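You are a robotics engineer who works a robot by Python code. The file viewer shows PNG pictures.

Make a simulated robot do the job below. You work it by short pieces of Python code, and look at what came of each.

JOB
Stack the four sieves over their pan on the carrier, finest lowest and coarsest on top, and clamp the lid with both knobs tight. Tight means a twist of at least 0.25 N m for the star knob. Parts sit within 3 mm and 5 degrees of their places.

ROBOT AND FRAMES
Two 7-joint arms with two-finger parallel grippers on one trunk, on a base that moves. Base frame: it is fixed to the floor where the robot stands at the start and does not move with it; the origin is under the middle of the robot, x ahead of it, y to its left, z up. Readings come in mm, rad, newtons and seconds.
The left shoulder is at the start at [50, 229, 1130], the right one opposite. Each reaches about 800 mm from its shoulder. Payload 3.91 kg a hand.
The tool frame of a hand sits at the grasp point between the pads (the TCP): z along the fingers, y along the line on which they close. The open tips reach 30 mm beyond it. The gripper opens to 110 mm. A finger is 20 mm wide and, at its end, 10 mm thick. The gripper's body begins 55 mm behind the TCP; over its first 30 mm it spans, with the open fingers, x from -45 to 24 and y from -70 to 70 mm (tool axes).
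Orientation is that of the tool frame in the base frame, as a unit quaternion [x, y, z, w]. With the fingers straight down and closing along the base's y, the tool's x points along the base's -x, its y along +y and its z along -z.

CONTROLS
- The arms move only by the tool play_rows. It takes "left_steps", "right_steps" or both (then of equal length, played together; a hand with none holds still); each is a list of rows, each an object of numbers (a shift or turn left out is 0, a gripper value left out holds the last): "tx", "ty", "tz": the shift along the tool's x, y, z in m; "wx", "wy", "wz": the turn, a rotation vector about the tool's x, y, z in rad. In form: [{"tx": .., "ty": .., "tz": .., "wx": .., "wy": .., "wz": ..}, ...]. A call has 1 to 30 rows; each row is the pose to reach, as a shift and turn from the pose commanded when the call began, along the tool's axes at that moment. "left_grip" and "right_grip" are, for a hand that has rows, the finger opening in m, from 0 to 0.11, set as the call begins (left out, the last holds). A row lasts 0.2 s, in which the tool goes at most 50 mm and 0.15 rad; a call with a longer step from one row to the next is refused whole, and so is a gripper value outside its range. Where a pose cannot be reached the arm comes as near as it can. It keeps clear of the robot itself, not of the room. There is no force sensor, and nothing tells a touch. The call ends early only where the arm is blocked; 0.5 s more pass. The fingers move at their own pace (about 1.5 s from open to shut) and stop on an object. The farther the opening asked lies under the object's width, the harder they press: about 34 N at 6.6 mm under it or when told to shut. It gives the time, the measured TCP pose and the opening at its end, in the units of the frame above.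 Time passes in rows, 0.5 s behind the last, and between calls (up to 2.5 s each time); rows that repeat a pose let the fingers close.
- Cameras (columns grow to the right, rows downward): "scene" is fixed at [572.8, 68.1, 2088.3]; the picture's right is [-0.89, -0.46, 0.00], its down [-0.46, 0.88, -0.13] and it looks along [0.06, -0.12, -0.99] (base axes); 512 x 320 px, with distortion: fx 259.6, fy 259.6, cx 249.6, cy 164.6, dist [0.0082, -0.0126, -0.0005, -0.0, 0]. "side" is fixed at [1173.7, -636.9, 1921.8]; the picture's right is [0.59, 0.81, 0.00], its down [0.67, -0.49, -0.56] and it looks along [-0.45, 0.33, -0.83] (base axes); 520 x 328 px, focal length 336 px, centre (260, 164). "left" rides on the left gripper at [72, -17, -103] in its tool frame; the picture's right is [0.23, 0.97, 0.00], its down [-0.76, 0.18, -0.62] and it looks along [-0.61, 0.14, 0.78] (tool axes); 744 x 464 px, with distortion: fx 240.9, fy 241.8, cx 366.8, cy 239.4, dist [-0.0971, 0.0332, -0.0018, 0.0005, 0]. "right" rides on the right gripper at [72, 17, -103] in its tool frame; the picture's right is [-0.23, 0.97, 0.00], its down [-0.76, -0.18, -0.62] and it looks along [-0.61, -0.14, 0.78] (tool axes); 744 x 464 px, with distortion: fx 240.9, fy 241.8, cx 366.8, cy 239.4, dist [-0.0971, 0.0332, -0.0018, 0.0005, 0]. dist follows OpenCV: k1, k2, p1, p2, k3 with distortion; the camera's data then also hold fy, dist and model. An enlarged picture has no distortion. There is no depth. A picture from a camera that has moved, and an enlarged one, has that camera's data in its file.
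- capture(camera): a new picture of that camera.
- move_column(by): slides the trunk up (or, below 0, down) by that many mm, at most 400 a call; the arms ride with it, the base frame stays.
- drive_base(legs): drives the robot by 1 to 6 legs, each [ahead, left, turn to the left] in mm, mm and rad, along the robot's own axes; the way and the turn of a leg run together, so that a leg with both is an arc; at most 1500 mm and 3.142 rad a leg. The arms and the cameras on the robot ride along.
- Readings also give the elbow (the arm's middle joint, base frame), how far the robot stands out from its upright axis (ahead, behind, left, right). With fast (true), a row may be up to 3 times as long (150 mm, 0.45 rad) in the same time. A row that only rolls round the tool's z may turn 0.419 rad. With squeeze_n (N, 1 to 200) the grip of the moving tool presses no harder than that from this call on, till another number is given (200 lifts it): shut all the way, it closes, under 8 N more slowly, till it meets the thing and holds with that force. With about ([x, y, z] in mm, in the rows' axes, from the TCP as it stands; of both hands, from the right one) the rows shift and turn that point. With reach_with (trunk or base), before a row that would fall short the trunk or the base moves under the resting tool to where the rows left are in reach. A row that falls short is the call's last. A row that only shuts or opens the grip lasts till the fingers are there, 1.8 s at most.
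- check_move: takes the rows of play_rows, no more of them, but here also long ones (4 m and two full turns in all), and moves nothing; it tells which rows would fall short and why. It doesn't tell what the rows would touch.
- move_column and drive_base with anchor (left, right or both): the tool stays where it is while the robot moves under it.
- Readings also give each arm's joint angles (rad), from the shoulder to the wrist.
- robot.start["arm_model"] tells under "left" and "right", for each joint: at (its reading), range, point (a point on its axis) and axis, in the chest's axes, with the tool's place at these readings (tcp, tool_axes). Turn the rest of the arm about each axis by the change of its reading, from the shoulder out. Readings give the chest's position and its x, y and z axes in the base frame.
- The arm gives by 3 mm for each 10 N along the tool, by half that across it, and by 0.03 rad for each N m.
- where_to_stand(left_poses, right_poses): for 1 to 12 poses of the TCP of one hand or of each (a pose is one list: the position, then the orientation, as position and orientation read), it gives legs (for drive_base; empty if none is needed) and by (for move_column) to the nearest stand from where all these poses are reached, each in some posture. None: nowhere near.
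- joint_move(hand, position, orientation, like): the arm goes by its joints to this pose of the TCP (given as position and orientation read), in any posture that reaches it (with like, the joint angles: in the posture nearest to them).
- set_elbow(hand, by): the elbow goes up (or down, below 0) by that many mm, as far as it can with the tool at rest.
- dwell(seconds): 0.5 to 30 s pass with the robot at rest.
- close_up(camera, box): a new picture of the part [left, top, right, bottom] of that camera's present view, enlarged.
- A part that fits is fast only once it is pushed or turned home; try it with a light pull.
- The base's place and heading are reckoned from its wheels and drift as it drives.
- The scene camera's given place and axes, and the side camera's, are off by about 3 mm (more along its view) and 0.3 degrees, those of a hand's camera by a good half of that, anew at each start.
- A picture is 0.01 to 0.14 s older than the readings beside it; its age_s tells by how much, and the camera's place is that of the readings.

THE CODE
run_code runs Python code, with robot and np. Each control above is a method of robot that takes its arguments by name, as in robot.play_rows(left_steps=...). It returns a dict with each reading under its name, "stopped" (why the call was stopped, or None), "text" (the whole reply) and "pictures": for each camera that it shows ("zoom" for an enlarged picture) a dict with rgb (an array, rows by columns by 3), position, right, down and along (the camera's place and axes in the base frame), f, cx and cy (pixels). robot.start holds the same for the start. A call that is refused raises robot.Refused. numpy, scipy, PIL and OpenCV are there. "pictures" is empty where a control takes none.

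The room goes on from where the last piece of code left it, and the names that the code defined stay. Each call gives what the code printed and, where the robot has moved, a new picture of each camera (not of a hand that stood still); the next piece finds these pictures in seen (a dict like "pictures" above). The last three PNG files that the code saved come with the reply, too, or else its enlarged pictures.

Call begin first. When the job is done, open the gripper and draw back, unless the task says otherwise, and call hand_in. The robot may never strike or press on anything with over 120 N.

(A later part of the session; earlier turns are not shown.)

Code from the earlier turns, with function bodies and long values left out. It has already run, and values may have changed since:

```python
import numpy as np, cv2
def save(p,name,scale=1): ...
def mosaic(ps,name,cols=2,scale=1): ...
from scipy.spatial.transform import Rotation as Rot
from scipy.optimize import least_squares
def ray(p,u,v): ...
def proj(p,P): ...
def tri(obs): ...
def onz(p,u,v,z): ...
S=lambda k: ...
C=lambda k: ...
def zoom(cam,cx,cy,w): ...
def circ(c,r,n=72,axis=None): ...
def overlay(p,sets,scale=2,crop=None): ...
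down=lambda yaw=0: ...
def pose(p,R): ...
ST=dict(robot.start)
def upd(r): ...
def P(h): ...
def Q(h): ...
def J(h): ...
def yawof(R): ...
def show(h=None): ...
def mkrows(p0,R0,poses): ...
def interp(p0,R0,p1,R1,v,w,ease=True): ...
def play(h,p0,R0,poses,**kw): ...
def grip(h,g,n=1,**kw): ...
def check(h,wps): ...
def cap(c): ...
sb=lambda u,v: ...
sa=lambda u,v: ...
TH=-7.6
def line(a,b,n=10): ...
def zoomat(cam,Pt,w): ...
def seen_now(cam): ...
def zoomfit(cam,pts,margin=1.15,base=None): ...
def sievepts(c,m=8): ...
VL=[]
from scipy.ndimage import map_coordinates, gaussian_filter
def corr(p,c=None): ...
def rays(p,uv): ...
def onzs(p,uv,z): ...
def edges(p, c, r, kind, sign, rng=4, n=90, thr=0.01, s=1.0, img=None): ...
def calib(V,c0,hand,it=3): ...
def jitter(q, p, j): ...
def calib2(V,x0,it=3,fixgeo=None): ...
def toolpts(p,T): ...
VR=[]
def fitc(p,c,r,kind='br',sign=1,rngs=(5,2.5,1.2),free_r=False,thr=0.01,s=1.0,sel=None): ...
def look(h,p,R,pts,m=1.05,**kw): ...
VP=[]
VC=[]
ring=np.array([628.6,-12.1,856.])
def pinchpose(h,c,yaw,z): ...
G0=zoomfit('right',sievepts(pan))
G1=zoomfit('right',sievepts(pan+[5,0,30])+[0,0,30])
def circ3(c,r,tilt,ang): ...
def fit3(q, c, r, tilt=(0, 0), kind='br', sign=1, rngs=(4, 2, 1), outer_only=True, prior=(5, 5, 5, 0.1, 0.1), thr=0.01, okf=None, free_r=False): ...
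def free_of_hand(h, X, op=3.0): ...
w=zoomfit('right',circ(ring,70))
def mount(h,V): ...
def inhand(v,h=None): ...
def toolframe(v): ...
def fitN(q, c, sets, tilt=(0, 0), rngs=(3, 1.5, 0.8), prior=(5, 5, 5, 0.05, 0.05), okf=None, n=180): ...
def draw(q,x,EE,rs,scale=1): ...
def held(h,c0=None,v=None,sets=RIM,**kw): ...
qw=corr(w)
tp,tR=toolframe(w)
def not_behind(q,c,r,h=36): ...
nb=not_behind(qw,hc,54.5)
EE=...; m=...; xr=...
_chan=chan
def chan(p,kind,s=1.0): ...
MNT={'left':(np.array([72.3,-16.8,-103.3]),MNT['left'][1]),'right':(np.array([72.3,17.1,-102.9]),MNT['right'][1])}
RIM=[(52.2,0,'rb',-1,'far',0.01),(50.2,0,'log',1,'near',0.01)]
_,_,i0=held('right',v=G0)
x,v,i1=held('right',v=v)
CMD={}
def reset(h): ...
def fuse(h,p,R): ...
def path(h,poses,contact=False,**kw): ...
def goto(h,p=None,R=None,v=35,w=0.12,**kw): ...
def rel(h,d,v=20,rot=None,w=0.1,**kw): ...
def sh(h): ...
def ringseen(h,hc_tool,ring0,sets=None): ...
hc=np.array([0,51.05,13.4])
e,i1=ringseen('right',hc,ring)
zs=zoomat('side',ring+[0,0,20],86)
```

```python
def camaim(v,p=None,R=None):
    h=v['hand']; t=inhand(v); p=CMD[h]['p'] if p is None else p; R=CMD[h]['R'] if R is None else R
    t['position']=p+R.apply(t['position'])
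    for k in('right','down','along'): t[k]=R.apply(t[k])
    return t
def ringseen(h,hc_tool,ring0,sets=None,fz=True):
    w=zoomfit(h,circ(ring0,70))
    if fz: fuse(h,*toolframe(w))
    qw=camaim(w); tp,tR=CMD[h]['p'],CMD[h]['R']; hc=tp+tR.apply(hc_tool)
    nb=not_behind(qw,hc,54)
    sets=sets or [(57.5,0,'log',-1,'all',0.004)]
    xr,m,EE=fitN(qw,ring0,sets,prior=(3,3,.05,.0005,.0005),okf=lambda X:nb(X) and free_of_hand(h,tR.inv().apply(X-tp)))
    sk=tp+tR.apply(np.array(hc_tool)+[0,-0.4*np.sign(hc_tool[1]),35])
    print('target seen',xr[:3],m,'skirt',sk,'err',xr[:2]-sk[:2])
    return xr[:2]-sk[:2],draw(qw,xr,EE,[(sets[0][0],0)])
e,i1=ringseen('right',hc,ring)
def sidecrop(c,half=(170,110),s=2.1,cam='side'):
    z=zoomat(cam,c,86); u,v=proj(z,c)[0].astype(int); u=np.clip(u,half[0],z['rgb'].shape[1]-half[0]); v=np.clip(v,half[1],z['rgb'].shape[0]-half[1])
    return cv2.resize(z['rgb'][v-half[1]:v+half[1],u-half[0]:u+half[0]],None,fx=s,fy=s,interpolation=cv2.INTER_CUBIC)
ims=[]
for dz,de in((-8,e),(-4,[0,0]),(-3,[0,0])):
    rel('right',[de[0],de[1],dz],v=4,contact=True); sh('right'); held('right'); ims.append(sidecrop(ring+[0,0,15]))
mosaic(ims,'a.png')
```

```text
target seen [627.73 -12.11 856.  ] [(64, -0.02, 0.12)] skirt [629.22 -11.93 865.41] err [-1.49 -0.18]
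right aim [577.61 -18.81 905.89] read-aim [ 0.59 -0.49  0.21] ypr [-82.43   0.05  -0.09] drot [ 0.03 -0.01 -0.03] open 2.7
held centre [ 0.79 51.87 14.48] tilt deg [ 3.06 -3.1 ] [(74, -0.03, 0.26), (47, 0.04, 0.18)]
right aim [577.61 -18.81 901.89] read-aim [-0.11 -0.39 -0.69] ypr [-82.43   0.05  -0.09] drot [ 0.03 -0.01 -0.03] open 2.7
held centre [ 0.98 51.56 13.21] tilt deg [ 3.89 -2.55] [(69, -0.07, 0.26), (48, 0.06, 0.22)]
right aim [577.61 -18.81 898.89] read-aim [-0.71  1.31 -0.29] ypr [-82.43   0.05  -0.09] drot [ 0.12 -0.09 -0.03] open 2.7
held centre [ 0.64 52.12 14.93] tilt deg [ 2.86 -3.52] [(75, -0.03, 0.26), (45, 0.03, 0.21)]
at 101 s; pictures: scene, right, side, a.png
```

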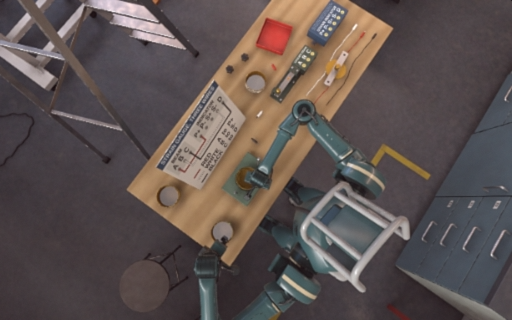

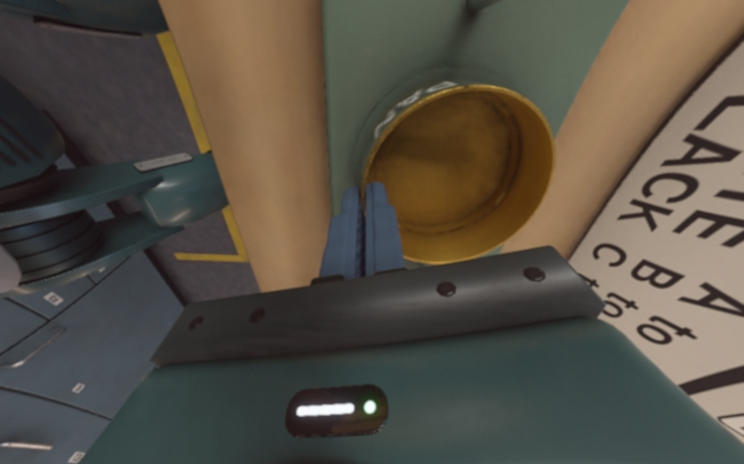

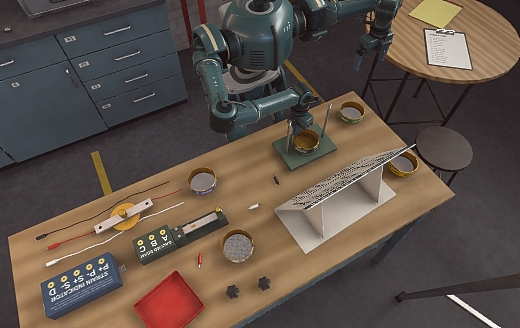

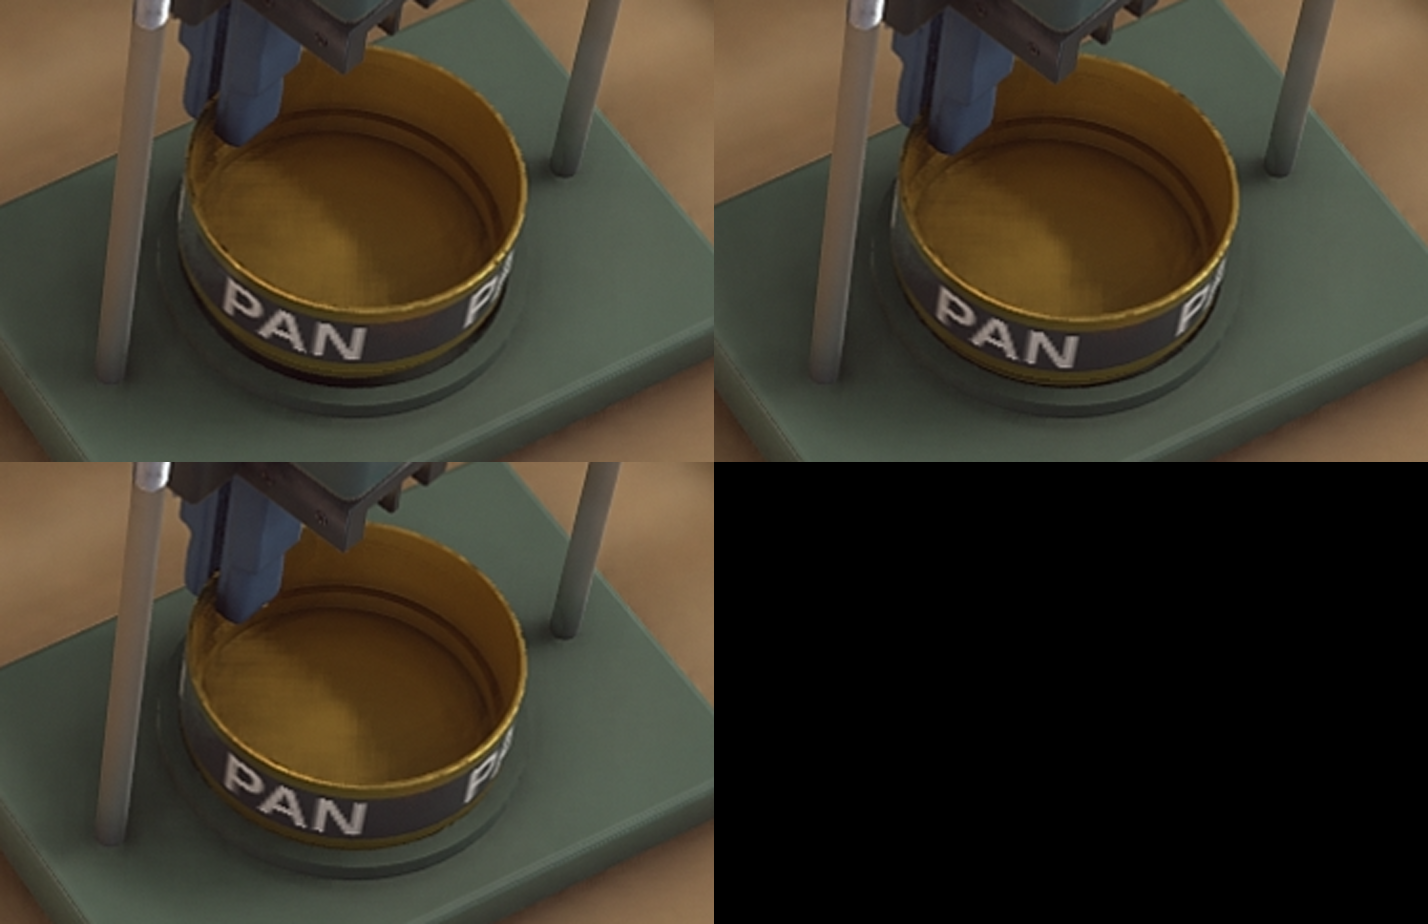

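```python
def shift(a,b,box):
    l,t,r,bb=[int(x) for x in box]; A=cv2.cvtColor(a,cv2.COLOR_RGB2GRAY).astype(np.float32); B=cv2.cvtColor(b,cv2.COLOR_RGB2GRAY).astype(np.float32)
    m=14; T=A[t:bb,l:r]; l0=max(l-m,0);t0=max(t-m,0); Sx=B[t0:bb+m,l0:r+m]; c=cv2.matchTemplate(Sx,T,cv2.TM_CCOEFF_NORMED); j,i=np.unravel_index(c.argmax(),c.shape)
    def par(a,b,c): return 0.5*(a-c)/(a-2*b+c)
    di=par(c[j,i-1],c[j,i],c[j,i+1]) if 0<i<c.shape[1]-1 else 0; dj=par(c[j-1,i],c[j,i],c[j+1,i]) if 0<j<c.shape[0]-1 else 0
    return np.array([i+di+l0-l,j+dj+t0-t])
def sidez(c): return zoomat('side',c,86)
def track(z0,z1,Pt,half=(28,12)):
    u,v=proj(z0,Pt)[0]; d=shift(z0['rgb'],z1['rgb'],[u-half[0],v-half[1],u+half[0],v+half[1]])
    per=proj(z0,np.array(Pt)+[0,0,1])[0]-[u,v]
    return round(float(d@per/(per@per)),2), round(float(np.cross(per,d)/np.linalg.norm(per)/1.5),2)
sdir=np.array([1173.7-628,-636.9+12,0]); sdir/=np.linalg.norm(sdir)
z0=sidez(ring+[0,0,15])
for i in range(3):
    rel('right',[0,0,-1.5],v=2,contact=True); z1=sidez(ring+[0,0,15]); sh('right')
    print('pan moved (up, side)',track(z0,z1,np.array([627,-14,874])+52*sdir),'finger',track(z0,z1,CMD['right']['p']+[8,0,0],(16,16))); z0=z1
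save(sidecrop(ring+[0,0,15]),'a.png')
```

```text
right aim [577.61 -18.81 897.39] read-aim [-0.81  1.21  0.71] ypr [-82.43   0.05  -0.09] drot [ 0.13 -0.25 -0.03] open 2.7
pan moved (up, side) (-0.07, -0.1) finger (0.37, -0.13)
right aim [577.61 -18.81 895.89] read-aim [-0.81  1.21  2.21] ypr [-82.43   0.05  -0.09] drot [ 0.05 -0.18 -0.03] open 2.7
pan moved (up, side) (-0.05, -0.0) finger (-0.03, 0.02)
right aim [577.61 -18.81 894.39] read-aim [-0.81  1.21  3.71] ypr [-82.43   0.05  -0.09] drot [ 0.13 -0.25 -0.03] open 2.7
pan moved (up, side) (0.0, -0.0) finger (0.09, -0.01)
at 102 s; pictures: scene, side, a.png
```

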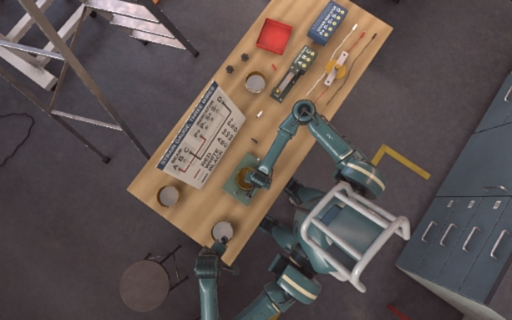

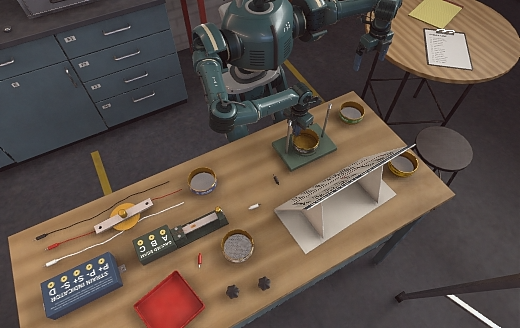

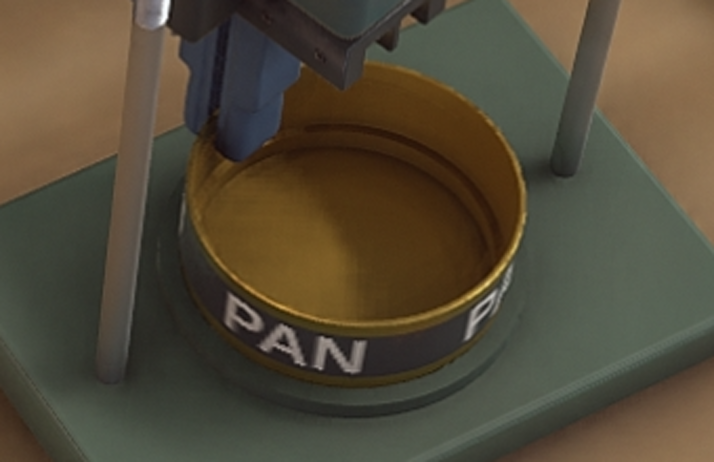

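```python
rel('right',[0,0,3.5],v=2,contact=True); print(grip('right',30)); 
rel('right',[0,0,40],v=12); sh('right')
top=np.array([628.6,-12.1,885.3])
def rimview(h,c,sets=RIM,prior=(3,3,3,.02,.02),op=30):
    w=zoomfit(h,circ(c,62)); fuse(h,*toolframe(w)); q=camaim(w); tp,tR=CMD[h]['p'],CMD[h]['R']
    x,m,EE=fitN(q,c,sets,prior=prior,okf=lambda X:free_of_hand(h,tR.inv().apply(X-tp),op))
    print('rim',x[:3],np.degrees(x[3:5]),m); return x,q,draw(q,x,EE,[(52.2,0),(50.2,0)])
x,q1,i1=rimview('right',top)
rel('right',[0,0,160],v=30); sh('right')
R=down(TH-75); goto('right',np.r_[(top-R.apply([45,17,0]))[:2],1095],R); sh('right')
x,q2,i2=rimview('right',top)
mosaic([i1,i2,sidecrop(ring+[0,0,15]),sidecrop(ring+[0,0,15],cam='scene')],'a.png')
```

```text
29.8
right aim [577.66 -18.81 938.41] read-aim [0.14 0.01 1.29] ypr [-82.52   0.09  -0.06] drot [ 0.16 -0.13 -0.35] open 29.8
rim [628.95 -12.48 885.24] [-0.11  0.64] [(98, 0.0, 0.05), (55, -0.01, 0.07)]
right aim [ 577.26  -19.39 1098.78] read-aim [-0.76 -1.01  0.32] ypr [-82.64   0.12  -0.01] drot [ 0.13 -0.09 -0.23] open 29.8
right aim [ 617.5   -58.82 1094.7 ] read-aim [-0.1   0.22 -0.7 ] ypr [-82.58  -0.03   0.03] drot [-0.13 -0.14  0.12] open 29.8
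rim [628.59 -12.24 885.92] [-0.72  0.57] [(180, -0.0, 0.07)]
at 108 s; pictures: scene, right, side, a.png
```

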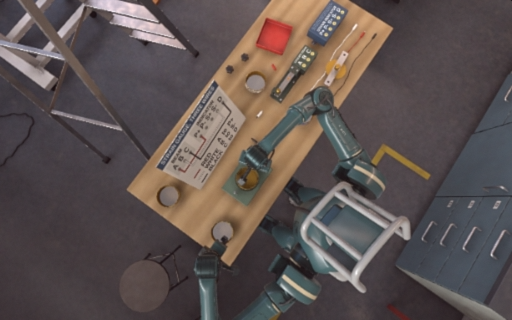

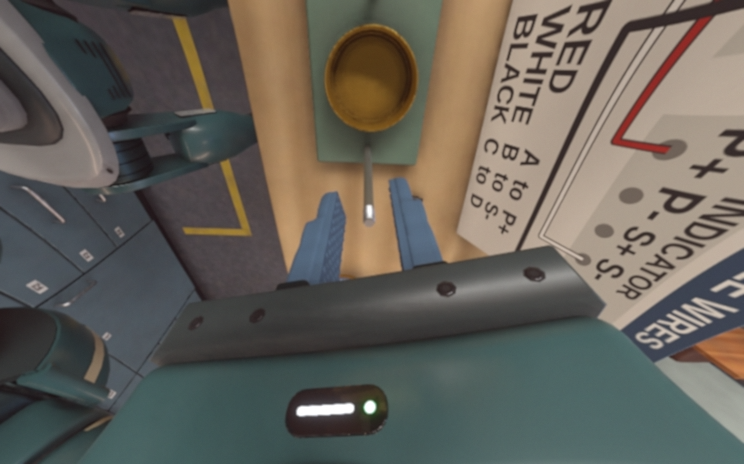

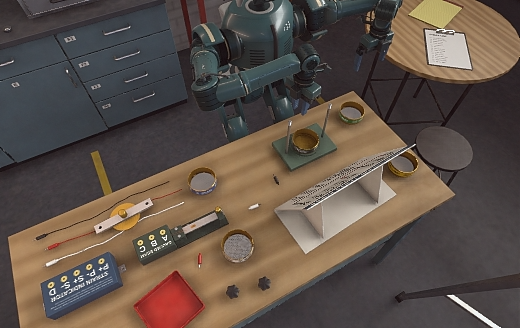

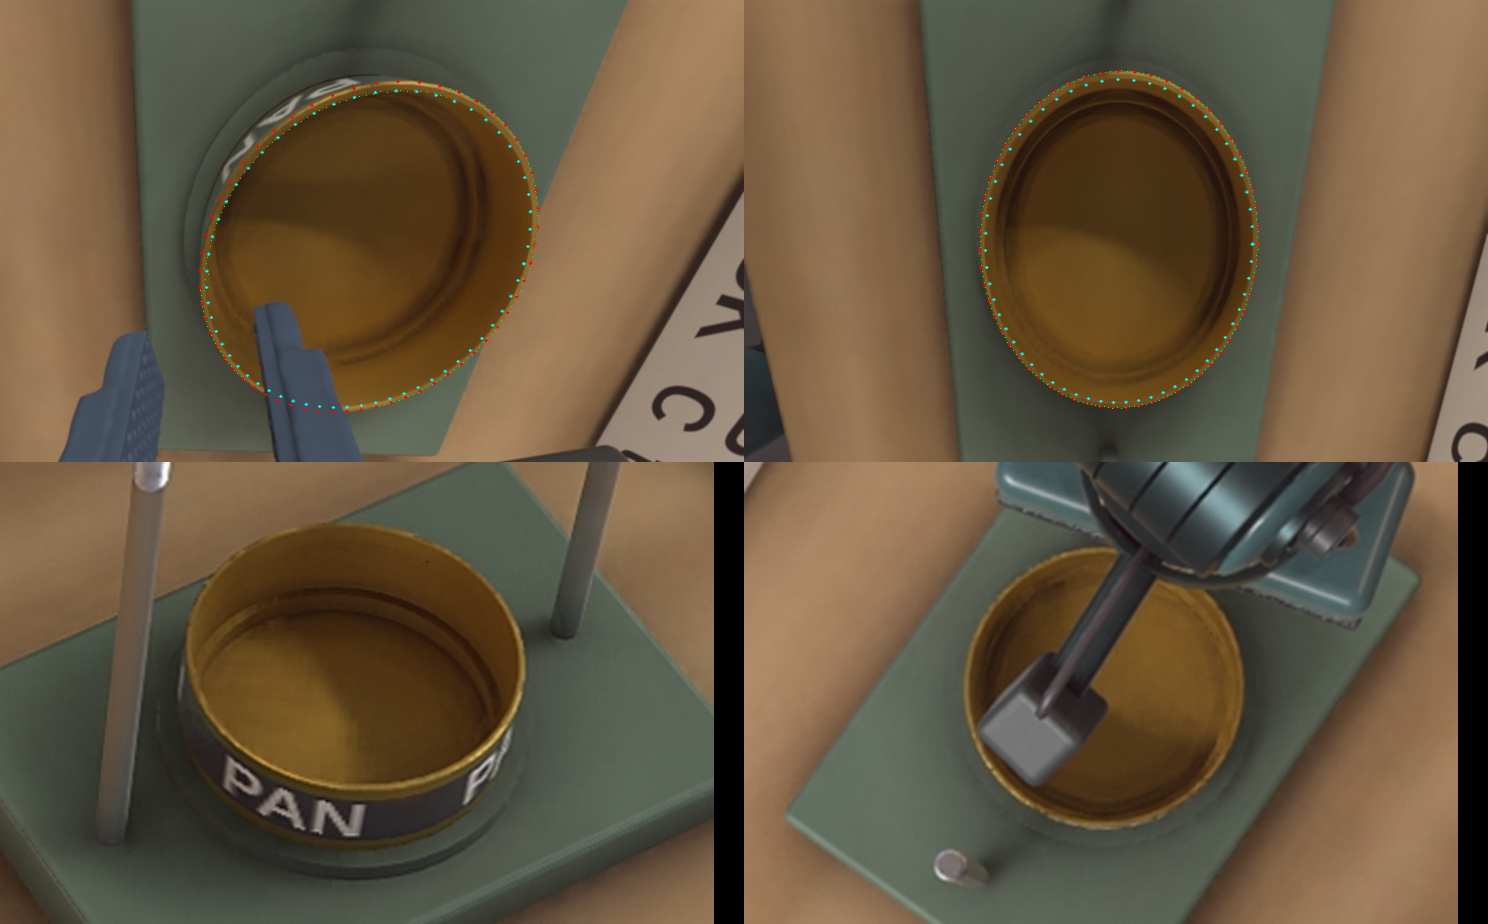

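```python
top=np.array([628.7,-12.3,885.4])
goto('right',[560,-330,1090],down(TH-60)); sh('right')
yel=np.array([920,233,861.])
for yaw in (30,45,60,75):
    p,R=pinchpose('left',yel,yaw,960)
    print(yaw,p,check('left',[([750,300,1050],R),(p,R),([p[0],p[1],873],R)]))
```

```text
right aim [ 559.14 -330.29 1090.97] read-aim [-0.64 -0.21  0.73] ypr [-67.71   0.06   0.04] drot [ 0.18 -0.02 -0.28] open 29.8
30 [900.57 280.15 960.  ] every row is in reach
45 [889.02 273.52 960.  ] every row is in reach
60 [879.59 264.12 960.  ] every row is in reach
75 [872.92 252.6  960.  ] every row is in reach
at 110 s; pictures: scene, right, side
```

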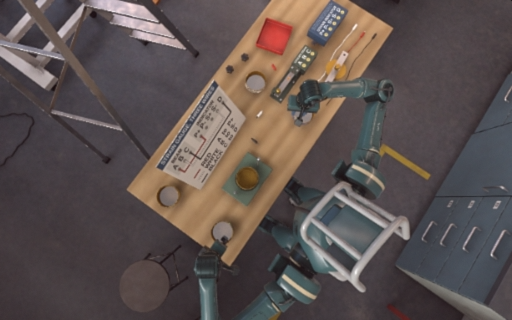

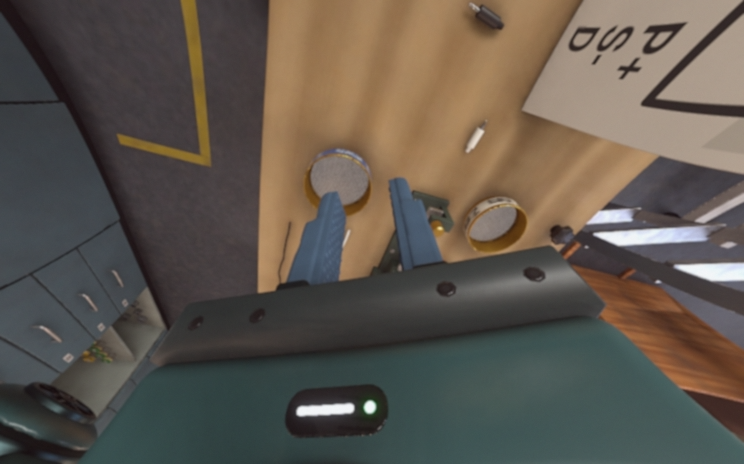

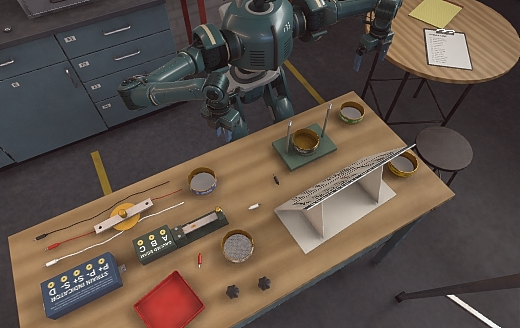

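```python
p,R=pinchpose('left',top,75,1100)
goto('left',[600,200,1110],down(TH+50),grip=32); goto('left',p,R); sh('left')
x,q,i0=rimview('left',top)
goto('left',[640,270,1100],down(TH+55))
p,R=pinchpose('left',yel,50,950)
goto('left',[760,300,1020],R); goto('left',p,R,v=25); sh('left'); show('left')
MESH=[(52.2,0,'rb',-1,'far',0.01),(50.2,0,'log',1,'near',0.01),(46.9,-30.3,'br',-1,'far',0.01)]
x,q,i1=rimview('left',yel,RIM)
mosaic([i0,i1],'a.png')
```

```text
left aim [ 582.14    7.72 1099.68] read-aim [ 0.46  0.38 -0.28] ypr [67.41  0.01  0.07] drot [0.02 0.09 0.01] open 31.5
rim [628.49 -13.72 886.59] [ 1.09 -0.44] [(133, -0.02, 0.06), (49, 0.03, 0.05)]
left aim [884.94 270.63 950.4 ] read-aim [-0.84 -0.03  0.5 ] ypr [42.32  0.05  0.05] drot [ 0.02  0.19 -0.23] open 31.5
left [884.1 270.6 950.9] ypr [42.09  0.17  0.19] open 31.5 J [ 1.56  0.59 -1.57  0.87 -1.57  1.57 -1.99] elb [ 603.4  374.1 1145.4]
rim [920.2  232.05 862.67] [ 0.71 -3.98] [(105, -0.07, 0.16), (45, 0.09, 0.14)]
at 120 s; pictures: scene, left, side, a.png
```

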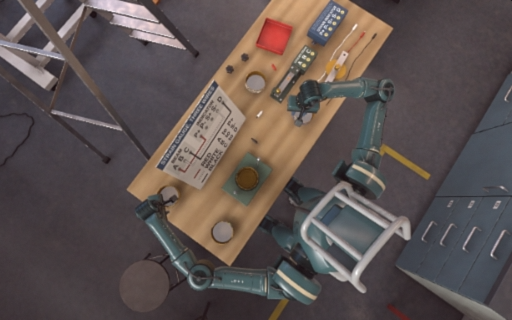

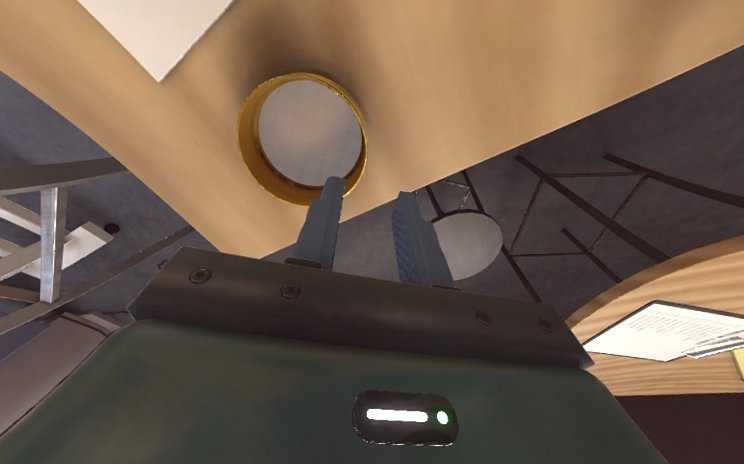

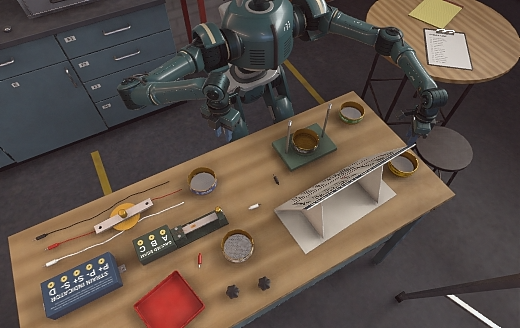

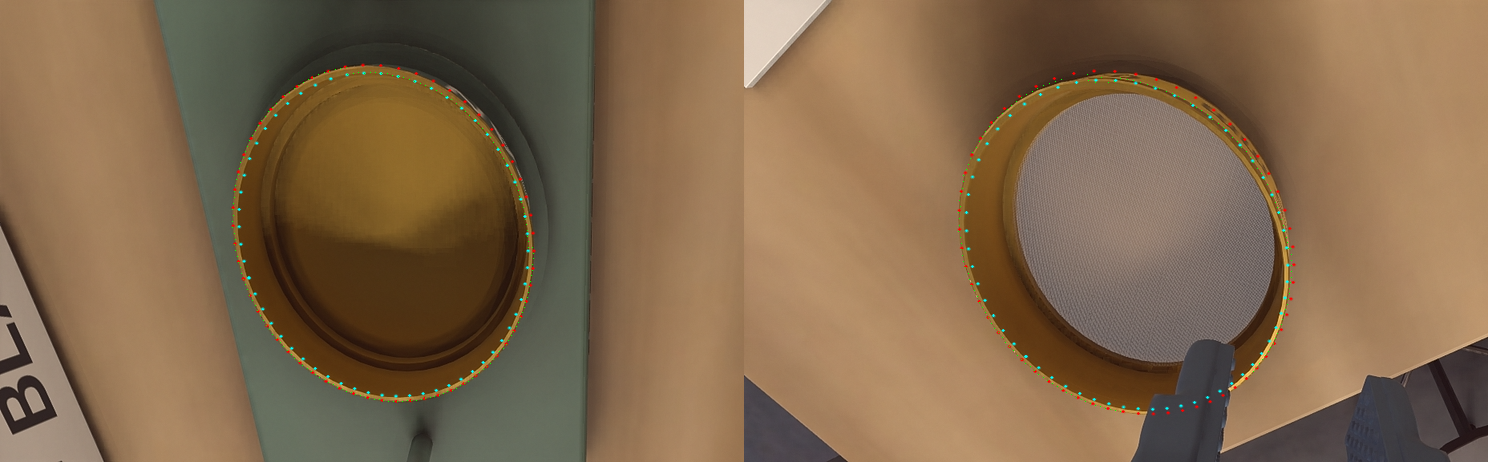

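```python
def fitN(q,c,sets,tilt=(0,0),rngs=(3,1.5,0.8),prior=(5,5,5,.05,.05),okf=None,n=180,up=1):
    qs=q if isinstance(q,list) else [q]
    x0=np.array([*c,*tilt],float); x=x0.copy(); IM=[{k:chan(q,k) for k in {s[2] for s in sets}} for q in qs]
    for rng in rngs:
        EE=[]; M=Rot.from_rotvec([x[3],x[4],0]).as_matrix()
        for q,Is in zip(qs,IM):
          cp=M.T@(q['position']-x[:3])
          for r,dz,kind,sign,side,thr in sets:
            dz=dz*up; I=Is[kind]; E=[]; rs=np.linspace(-rng,rng,61)+r
            for a in np.linspace(0,2*np.pi,n,endpoint=False):
                d=np.array([np.cos(a),np.sin(a),0]); L=r*d+[0,0,dz]
                at=lambda z:np.linalg.norm((L+(cp-L)*(z-L[2])/(cp[2]-L[2]))[:2])
                if side=='far' and cp@d>r-4: continue
                if side=='near' and cp@d<r-4: continue
                if side=='mesh' and at(0)>49.3: continue
                if side=='overmesh' and at(-30.3*up)>46: continue
                Pn=x[:3]+(rs[:,None]*d+[0,0,dz])@M.T
                if okf is not None and not okf(Pn[30]): continue
                uv=proj(q,Pn)
                if uv.min()<1 or uv[:,0].max()>I.shape[1]-2 or uv[:,1].max()>I.shape[0]-2: continue
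                v=map_coordinates(I,[uv[:,1],uv[:,0]],order=1)
                g=np.gradient(gaussian_filter(v,1.0))/np.linalg.norm(np.gradient(uv,axis=0),axis=1); g=g*sign if sign else abs(g); i=np.argmax(g)
                if g[i]>thr and 1<i<59: E.append(uv[i])
            if E: EE.append((q,np.array(E),rays(q,np.array(E)),r,dz))
        def f(x,sep=False):
            nn=Rot.from_rotvec([x[3],x[4],0]).apply([0,0,1.]); o=[]
            for q,E,D,r,dz in EE:
                cc=x[:3]+nn*dz; X=q['position']+D*(((cc-q['position'])@nn)/(D@nn))[:,None]
                o.append(np.linalg.norm(X-cc,axis=1)-r)
            if sep: return o
            d=np.concatenate(o); d=np.sign(d)*np.sqrt(0.25**2*np.log1p((d/0.25)**2))
            return np.concatenate([d,0.5*(x-x0)/np.array(prior)])
        x=least_squares(f,x,x_scale=[1,1,1,.02,.02]).x
    return x,[(len(o),round(float(np.median(o)),2),round(float(np.median(abs(o))),2)) for o in f(x,True)],EE
SV=[(52.2,0,'rb',-1,'far',0.01),(46.9,-30.3,'br',-1,'mesh',0.02),(50.1,0,'br',-1,'overmesh',0.02)]
def held(h,c0=None,v=None,sets=SV,**kw):
    s=1 if h=='right' else -1
    c0=[0,s*51,13] if c0 is None else c0
    if v is None: v=zoomfit(h,P(h)+Q(h).apply(circ(c0,62)),1.02)
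    q=inhand(v)
    x,m,EE=fitN(q,c0,sets,okf=lambda X:free_of_hand(h,X),up=-1,**kw)
    sk=x[:3]+Rot.from_rotvec([x[3],x[4],0]).apply([0,0,35.])
    print('held centre',x[:3],'tilt deg',np.degrees(x[3:5]),'skirt',sk,m)
    return x,sk,draw(q,x,EE,[(52.2,0),(46.9,30.3)])
x,q,i0=rimview('left',yel,SV); yel[:2]=x[:2]
p,R=pinchpose('left',yel,50,905); goto('left',p,R,v=15); sh('left')
x,q,i1=rimview('left',yel,SV); yel[:2]=x[:2]
p,R=pinchpose('left',yel,50,873.5); goto('left',p,R,v=10); sh('left')
x,q,i2=rimview('left',yel,SV)
mosaic([i0,i1,i2],'a.png')
```

```text
rim [922.21 232.35 862.24] [0.12 1.06] [(91, 0.2, 0.2), (115, -0.2, 0.2), (22, 0.11, 0.11)]
left aim [888.37 269.88 905.09] read-aim [ 1.93 -0.48  0.31] ypr [42.35  0.02  0.01] drot [-0.04  0.09 -0.26] open 31.5
rim [922.17 232.11 861.98] [0.46 1.07] [(77, 0.25, 0.25), (102, -0.21, 0.22), (25, 0.06, 0.07)]
left aim [887.84 269.7  873.31] read-aim [ 0.26 -0.3  -0.91] ypr [42.36  0.    0.03] drot [ 0.15  0.17 -0.27] open 31.5
rim [922.8  232.66 862.03] [0.49 0.89] [(60, 0.36, 0.36), (96, -0.19, 0.22), (29, 0.02, 0.07)]
at 123 s; pictures: scene, left, side, a.png
```

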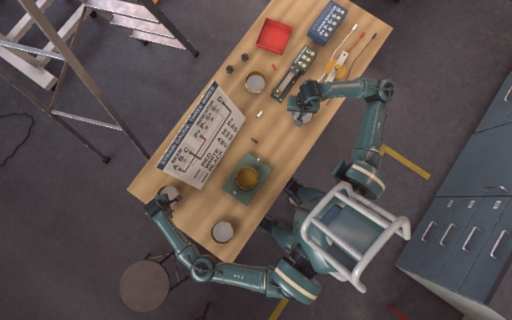

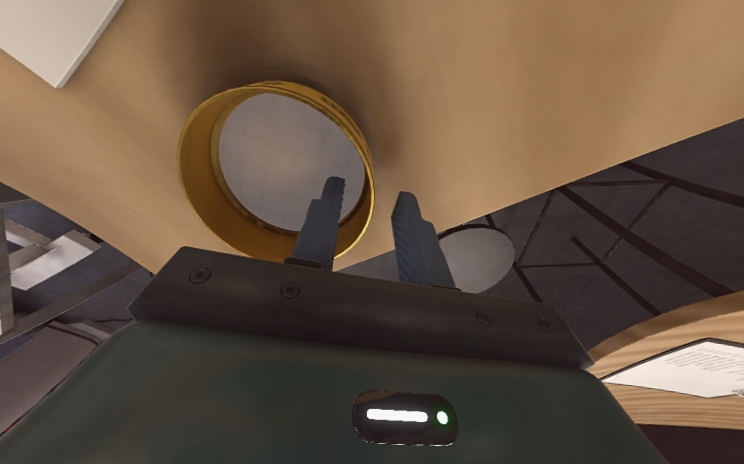

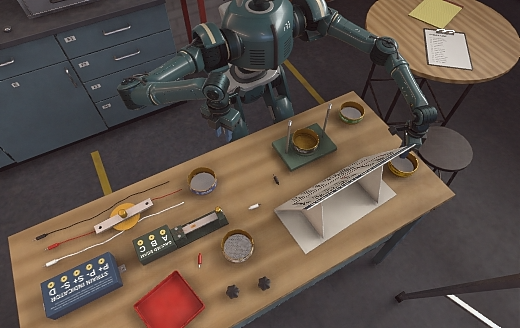

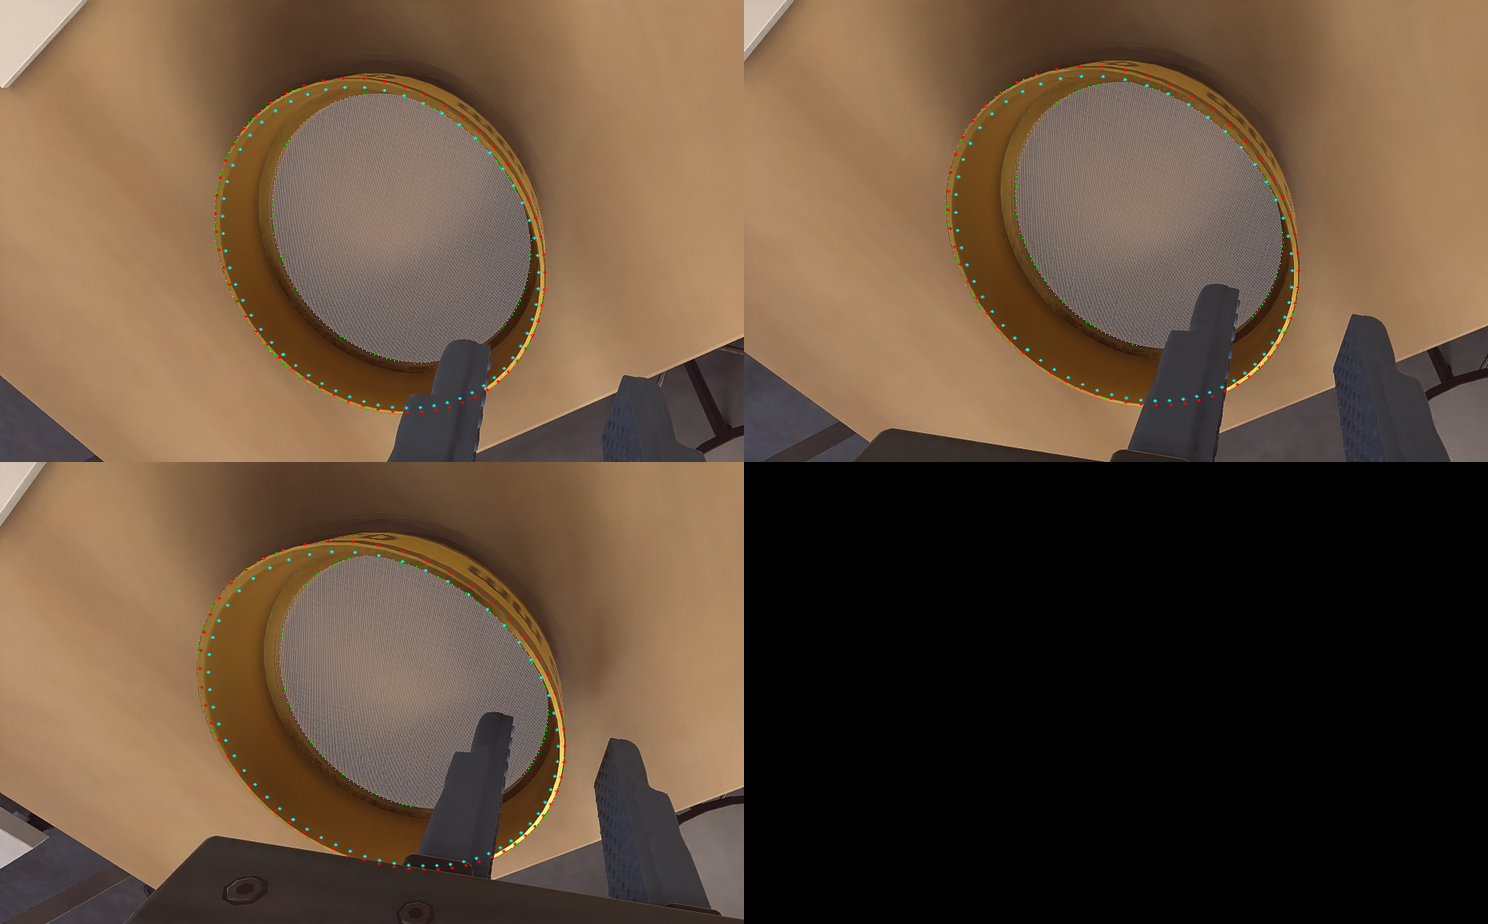

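```python
SV=[(52.4,0,'rb',-1,'far',0.01),(46.9,-31.3,'br',-1,'mesh',0.02),(50.1,0,'br',-1,'overmesh',0.02)]
held('left',[0,-51,12])
print(grip('left',0)); x0_,sk0,i0=held('left',[0,-51,12])
rel('left',[0,0,35],v=10); sh('left'); x,sk,i1=held('left',[0,-51,12])
goto('left',[770,310,1010],v=30); goto('left',[650,250,1115],down(TH+60),v=30)
p,R=pinchpose('left',top,75,1115); goto('left',p,R,v=30); sh('left'); show('left')
x,sk,i2=held('left',[0,-51,12])
mosaic([i0,i2],'a.png')
```

```text
held centre [  0.13 -47.89   5.04] tilt deg [-1.51  2.08] skirt [  1.4  -46.97  40.01] [(56, 0.01, 0.09), (77, -0.1, 0.23), (31, 0.03, 0.21)]
1.5
held centre [ -0.18 -51.07  11.66] tilt deg [-0.92  0.42] skirt [  0.08 -50.5   46.65] [(37, 0.52, 0.52), (96, -0.15, 0.17), (29, 0.0, 0.1)]
left aim [887.82 269.77 908.25] read-aim [ 0.08  0.83 -0.15] ypr [42.37  0.01  0.05] drot [-0.07  0.07  0.19] open 2.0
held centre [ -0.07 -51.22  12.39] tilt deg [-0.81  0.2 ] skirt [  0.05 -50.72  47.38] [(39, 0.23, 0.39), (97, -0.05, 0.14), (29, -0.03, 0.13)]
left aim [ 582.42    5.8  1115.87] read-aim [ 0.58 -1.1   0.63] ypr [67.45 -0.01 -0.05] drot [-0.02 -0.11  0.12] open 2.0
left [ 583.     4.7 1116.5] ypr [67.57 -0.03 -0.16] open 2.0 J [ 1.98  0.34 -1.49  1.85 -1.13  1.67 -0.28] elb [ 596.5  305.5 1266.1]
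held centre [  0.79 -48.8    6.02] tilt deg [-2.07  1.93] skirt [  1.97 -47.54  40.98] [(60, 0.04, 0.15), (90, -0.13, 0.23), (31, 0.02, 0.41)]
at 132 s; pictures: scene, left, side, a.png
```

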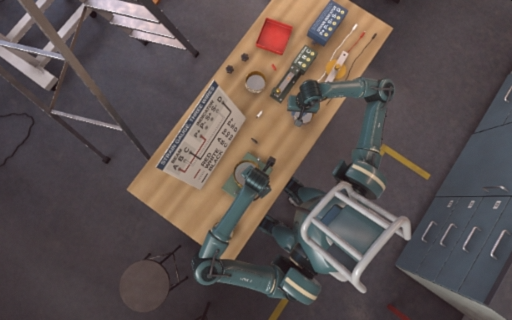

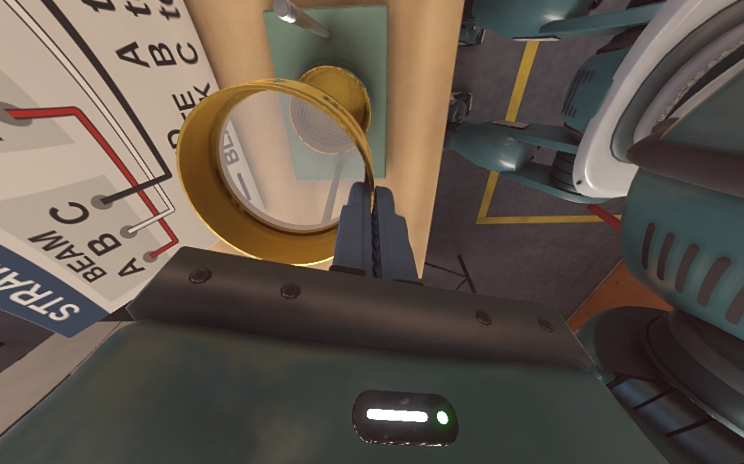

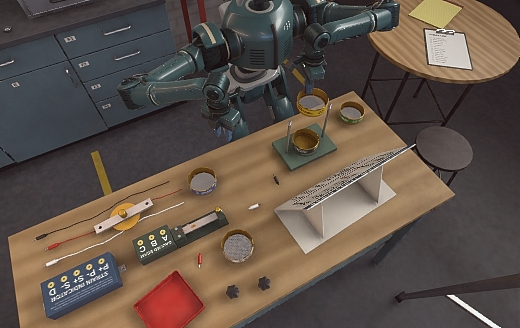

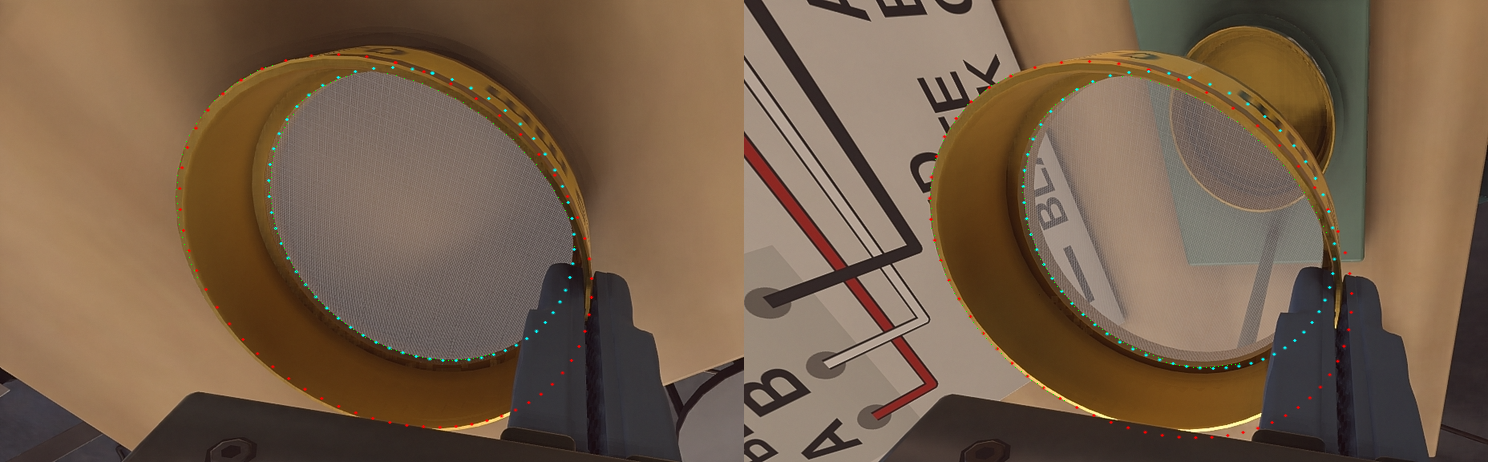

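```python
hc=np.array([0,-51.15,12.3])
def target(h,hc,c,sets=RIM,fz=True,zprior=0.3):
    w=zoomfit(h,circ(c,62))
    if fz: fuse(h,*toolframe(w))
    qw=camaim(w); tp,tR=CMD[h]['p'],CMD[h]['R']; cw=tp+tR.apply(hc)
    nb=not_behind(qw,cw,53.5)
    xr,m,EE=fitN(qw,c,sets,prior=(3,3,zprior,.0005,.0005),rngs=(2.5,1.2,0.7),okf=lambda X:nb(X) and free_of_hand(h,tR.inv().apply(X-tp)))
    sk=tp+tR.apply(np.array(hc)+[0,-0.4*np.sign(hc[1]),35])
    print('target seen',xr[:3],m,'skirt',sk,'err',xr[:2]-sk[:2])
    return xr[:2]-sk[:2],draw(qw,xr,EE,[(52.2,0),(50.2,0)])
ims=[]
for z in (1020,970,945):
    p,R=pinchpose('left',top,75,z); goto('left',p,R,v=15); sh('left'); e,im=target('left',hc,top,zprior=0.05); ims.append(im)
ims.append(sidecrop(top+[0,0,10]))
mosaic(ims,'a.png')
```

```text
left aim [ 581.15    8.01 1020.21] read-aim [-0.65  0.99  0.29] ypr [67.4   0.02 -0.02] drot [-0.07 -0.05  0.01] open 2.0
target seen [628.34 -12.45 885.4 ] [(11, -0.0, 0.15), (53, 0.02, 0.06)] skirt [627.76 -11.41 973.2 ] err [ 0.58 -1.04]
left aim [581.51   7.56 970.05] read-aim [-0.31  0.74  0.15] ypr [67.4  0.   0. ] drot [-0.    0.    0.01] open 2.0
target seen [628.14 -14.   885.4 ] [(4, -0.58, 0.58), (48, -0.02, 0.13)] skirt [628.41 -12.07 922.92] err [-0.26 -1.93]
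left aim [581.73   7.02 944.85] read-aim [ 0.47 -1.22 -0.65] ypr [67.4   0.01 -0.01] drot [-0.08 -0.06  0.01] open 2.0
Traceback (most recent call last):
  File "code32", line 14, in <module>
    p,R=pinchpose('left',top,75,z); goto('left',p,R,v=15); sh('left'); e,im=target('left',hc,top,zprior=0.05); ims.append(im)
                                                                            ~~~~~~^^^^^^^^^^^^^^^^^^^^^^^^^^^
  File "code32", line 8, in target
    xr,m,EE=fitN(qw,c,sets,prior=(3,3,zprior,.0005,.0005),rngs=(2.5,1.2,0.7),okf=lambda X:nb(X) and free_of_hand(h,tR.inv().apply(X-tp)))
            ~~~~^^^^^^^^^^^^^^^^^^^^^^^^^^^^^^^^^^^^^^^^^^^^^^^^^^^^^^^^^^^^^^^^^^^^^^^^^^^^^^^^^^^^^^^^^^^^^^^^^^^^^^^^^^^^^^^^^^^^^^^^^
  File "code30", line 34, in fitN
    x=least_squares(f,x,x_scale=[1,1,1,.02,.02]).x
      ~~~~~~~~~~~~~^^^^^^^^^^^^^^^^^^^^^^^^^^^^^
  File "code30", line 32, in f
    d=np.concatenate(o); d=np.sign(d)*np.sqrt(0.25**2*np.log1p((d/0.25)**2))
ValueError: need at least one array to concatenate
at 136 s; pictures: scene, left, side, 314_zoom.png, 317_zoom.png, 320_zoom.png
```

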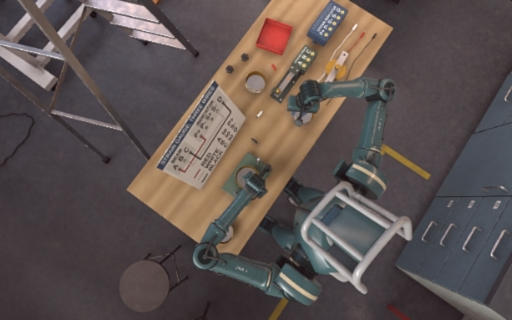

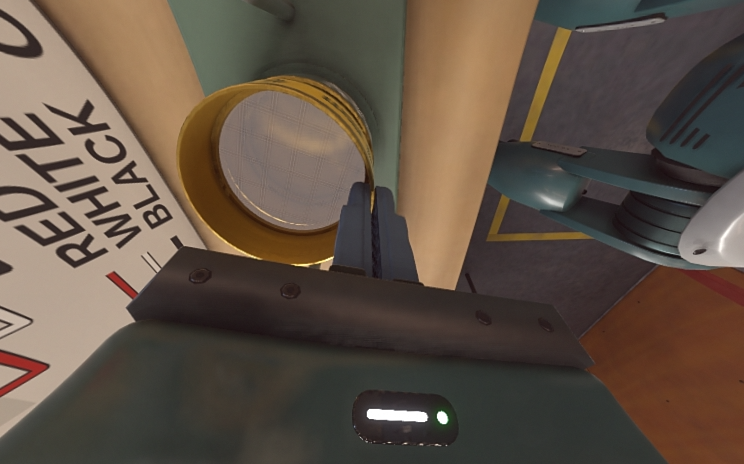

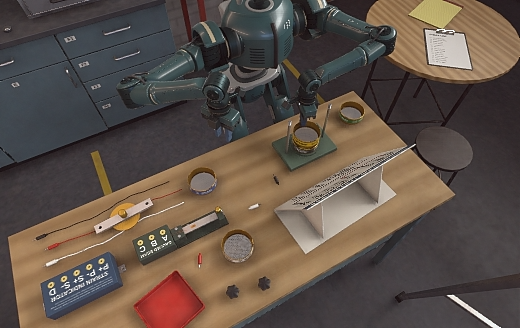

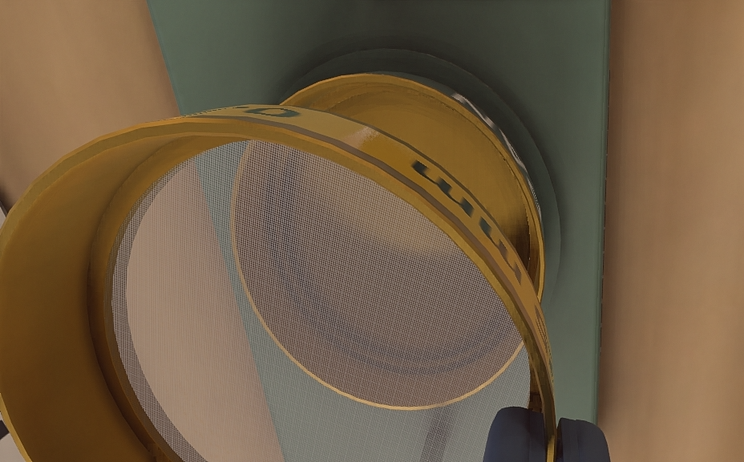

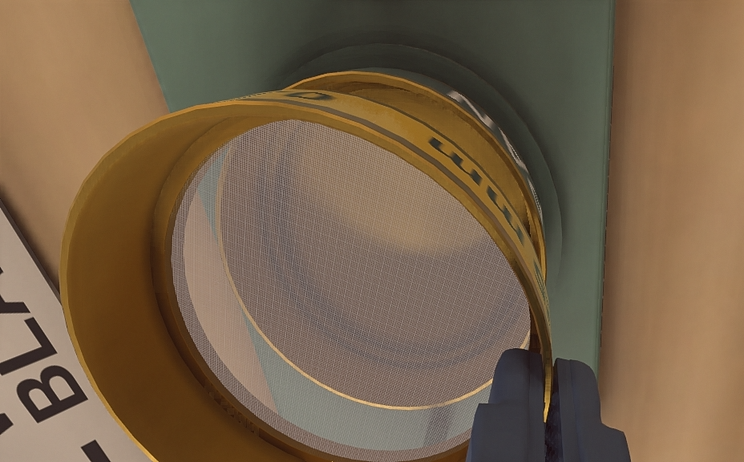

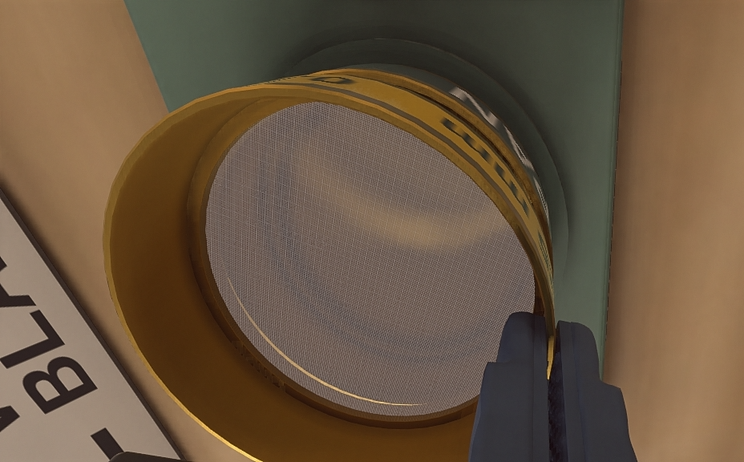

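```python
e,im=ringseen('left',hc,ring)
zs=sidez(top+[0,0,10]); zc=zoomat('scene',top+[0,0,20],86)
cw=CMD['left']['p']+CMD['left']['R'].apply(hc); print('held',cw)
xa,m,EE=fitN(zs,cw,SV,prior=(4,4,.05,.001,.001),rngs=(5,2,1)); print('side: sieve',xa[:3],m)
nb=not_behind(zs,xa[:3],53.5)
xb,m,EE2=fitN(zs,top+np.r_[(xa[:3]-cw)[:2],0],[(50.2,0,'log',1,'near',0.01)],prior=(4,4,.05,.001,.001),rngs=(3,1.5,1),okf=nb); print('side: pan',xb[:3],m,'err',(xb-xa)[:2])
i2=overlay(zs,[circ(xa[:3],52.4,60),circ(xb[:3],52.4,60),circ(xa[:3]-[0,0,35.5],48.5,60),circ(xb[:3],50.2,60)],5,[140,60,380,290])
mosaic([im],'a.png'); save(i2,'b.png')
```

```text
target seen [627.51 -12.64 856.  ] [(67, -0.01, 0.14)] skirt [628.58 -12.93 897.32] err [-1.06  0.29]
held [628.94 -13.04 932.32]
side: sieve [623.63 -12.35 932.32] [(62, 0.02, 0.17), (83, -0.26, 0.27), (63, -0.21, 0.23)]
side: pan [622.99 -11.8  885.4 ] [(80, 0.01, 0.25)] err [-0.64  0.55]
at 136 s; pictures: a.png, b.png
```

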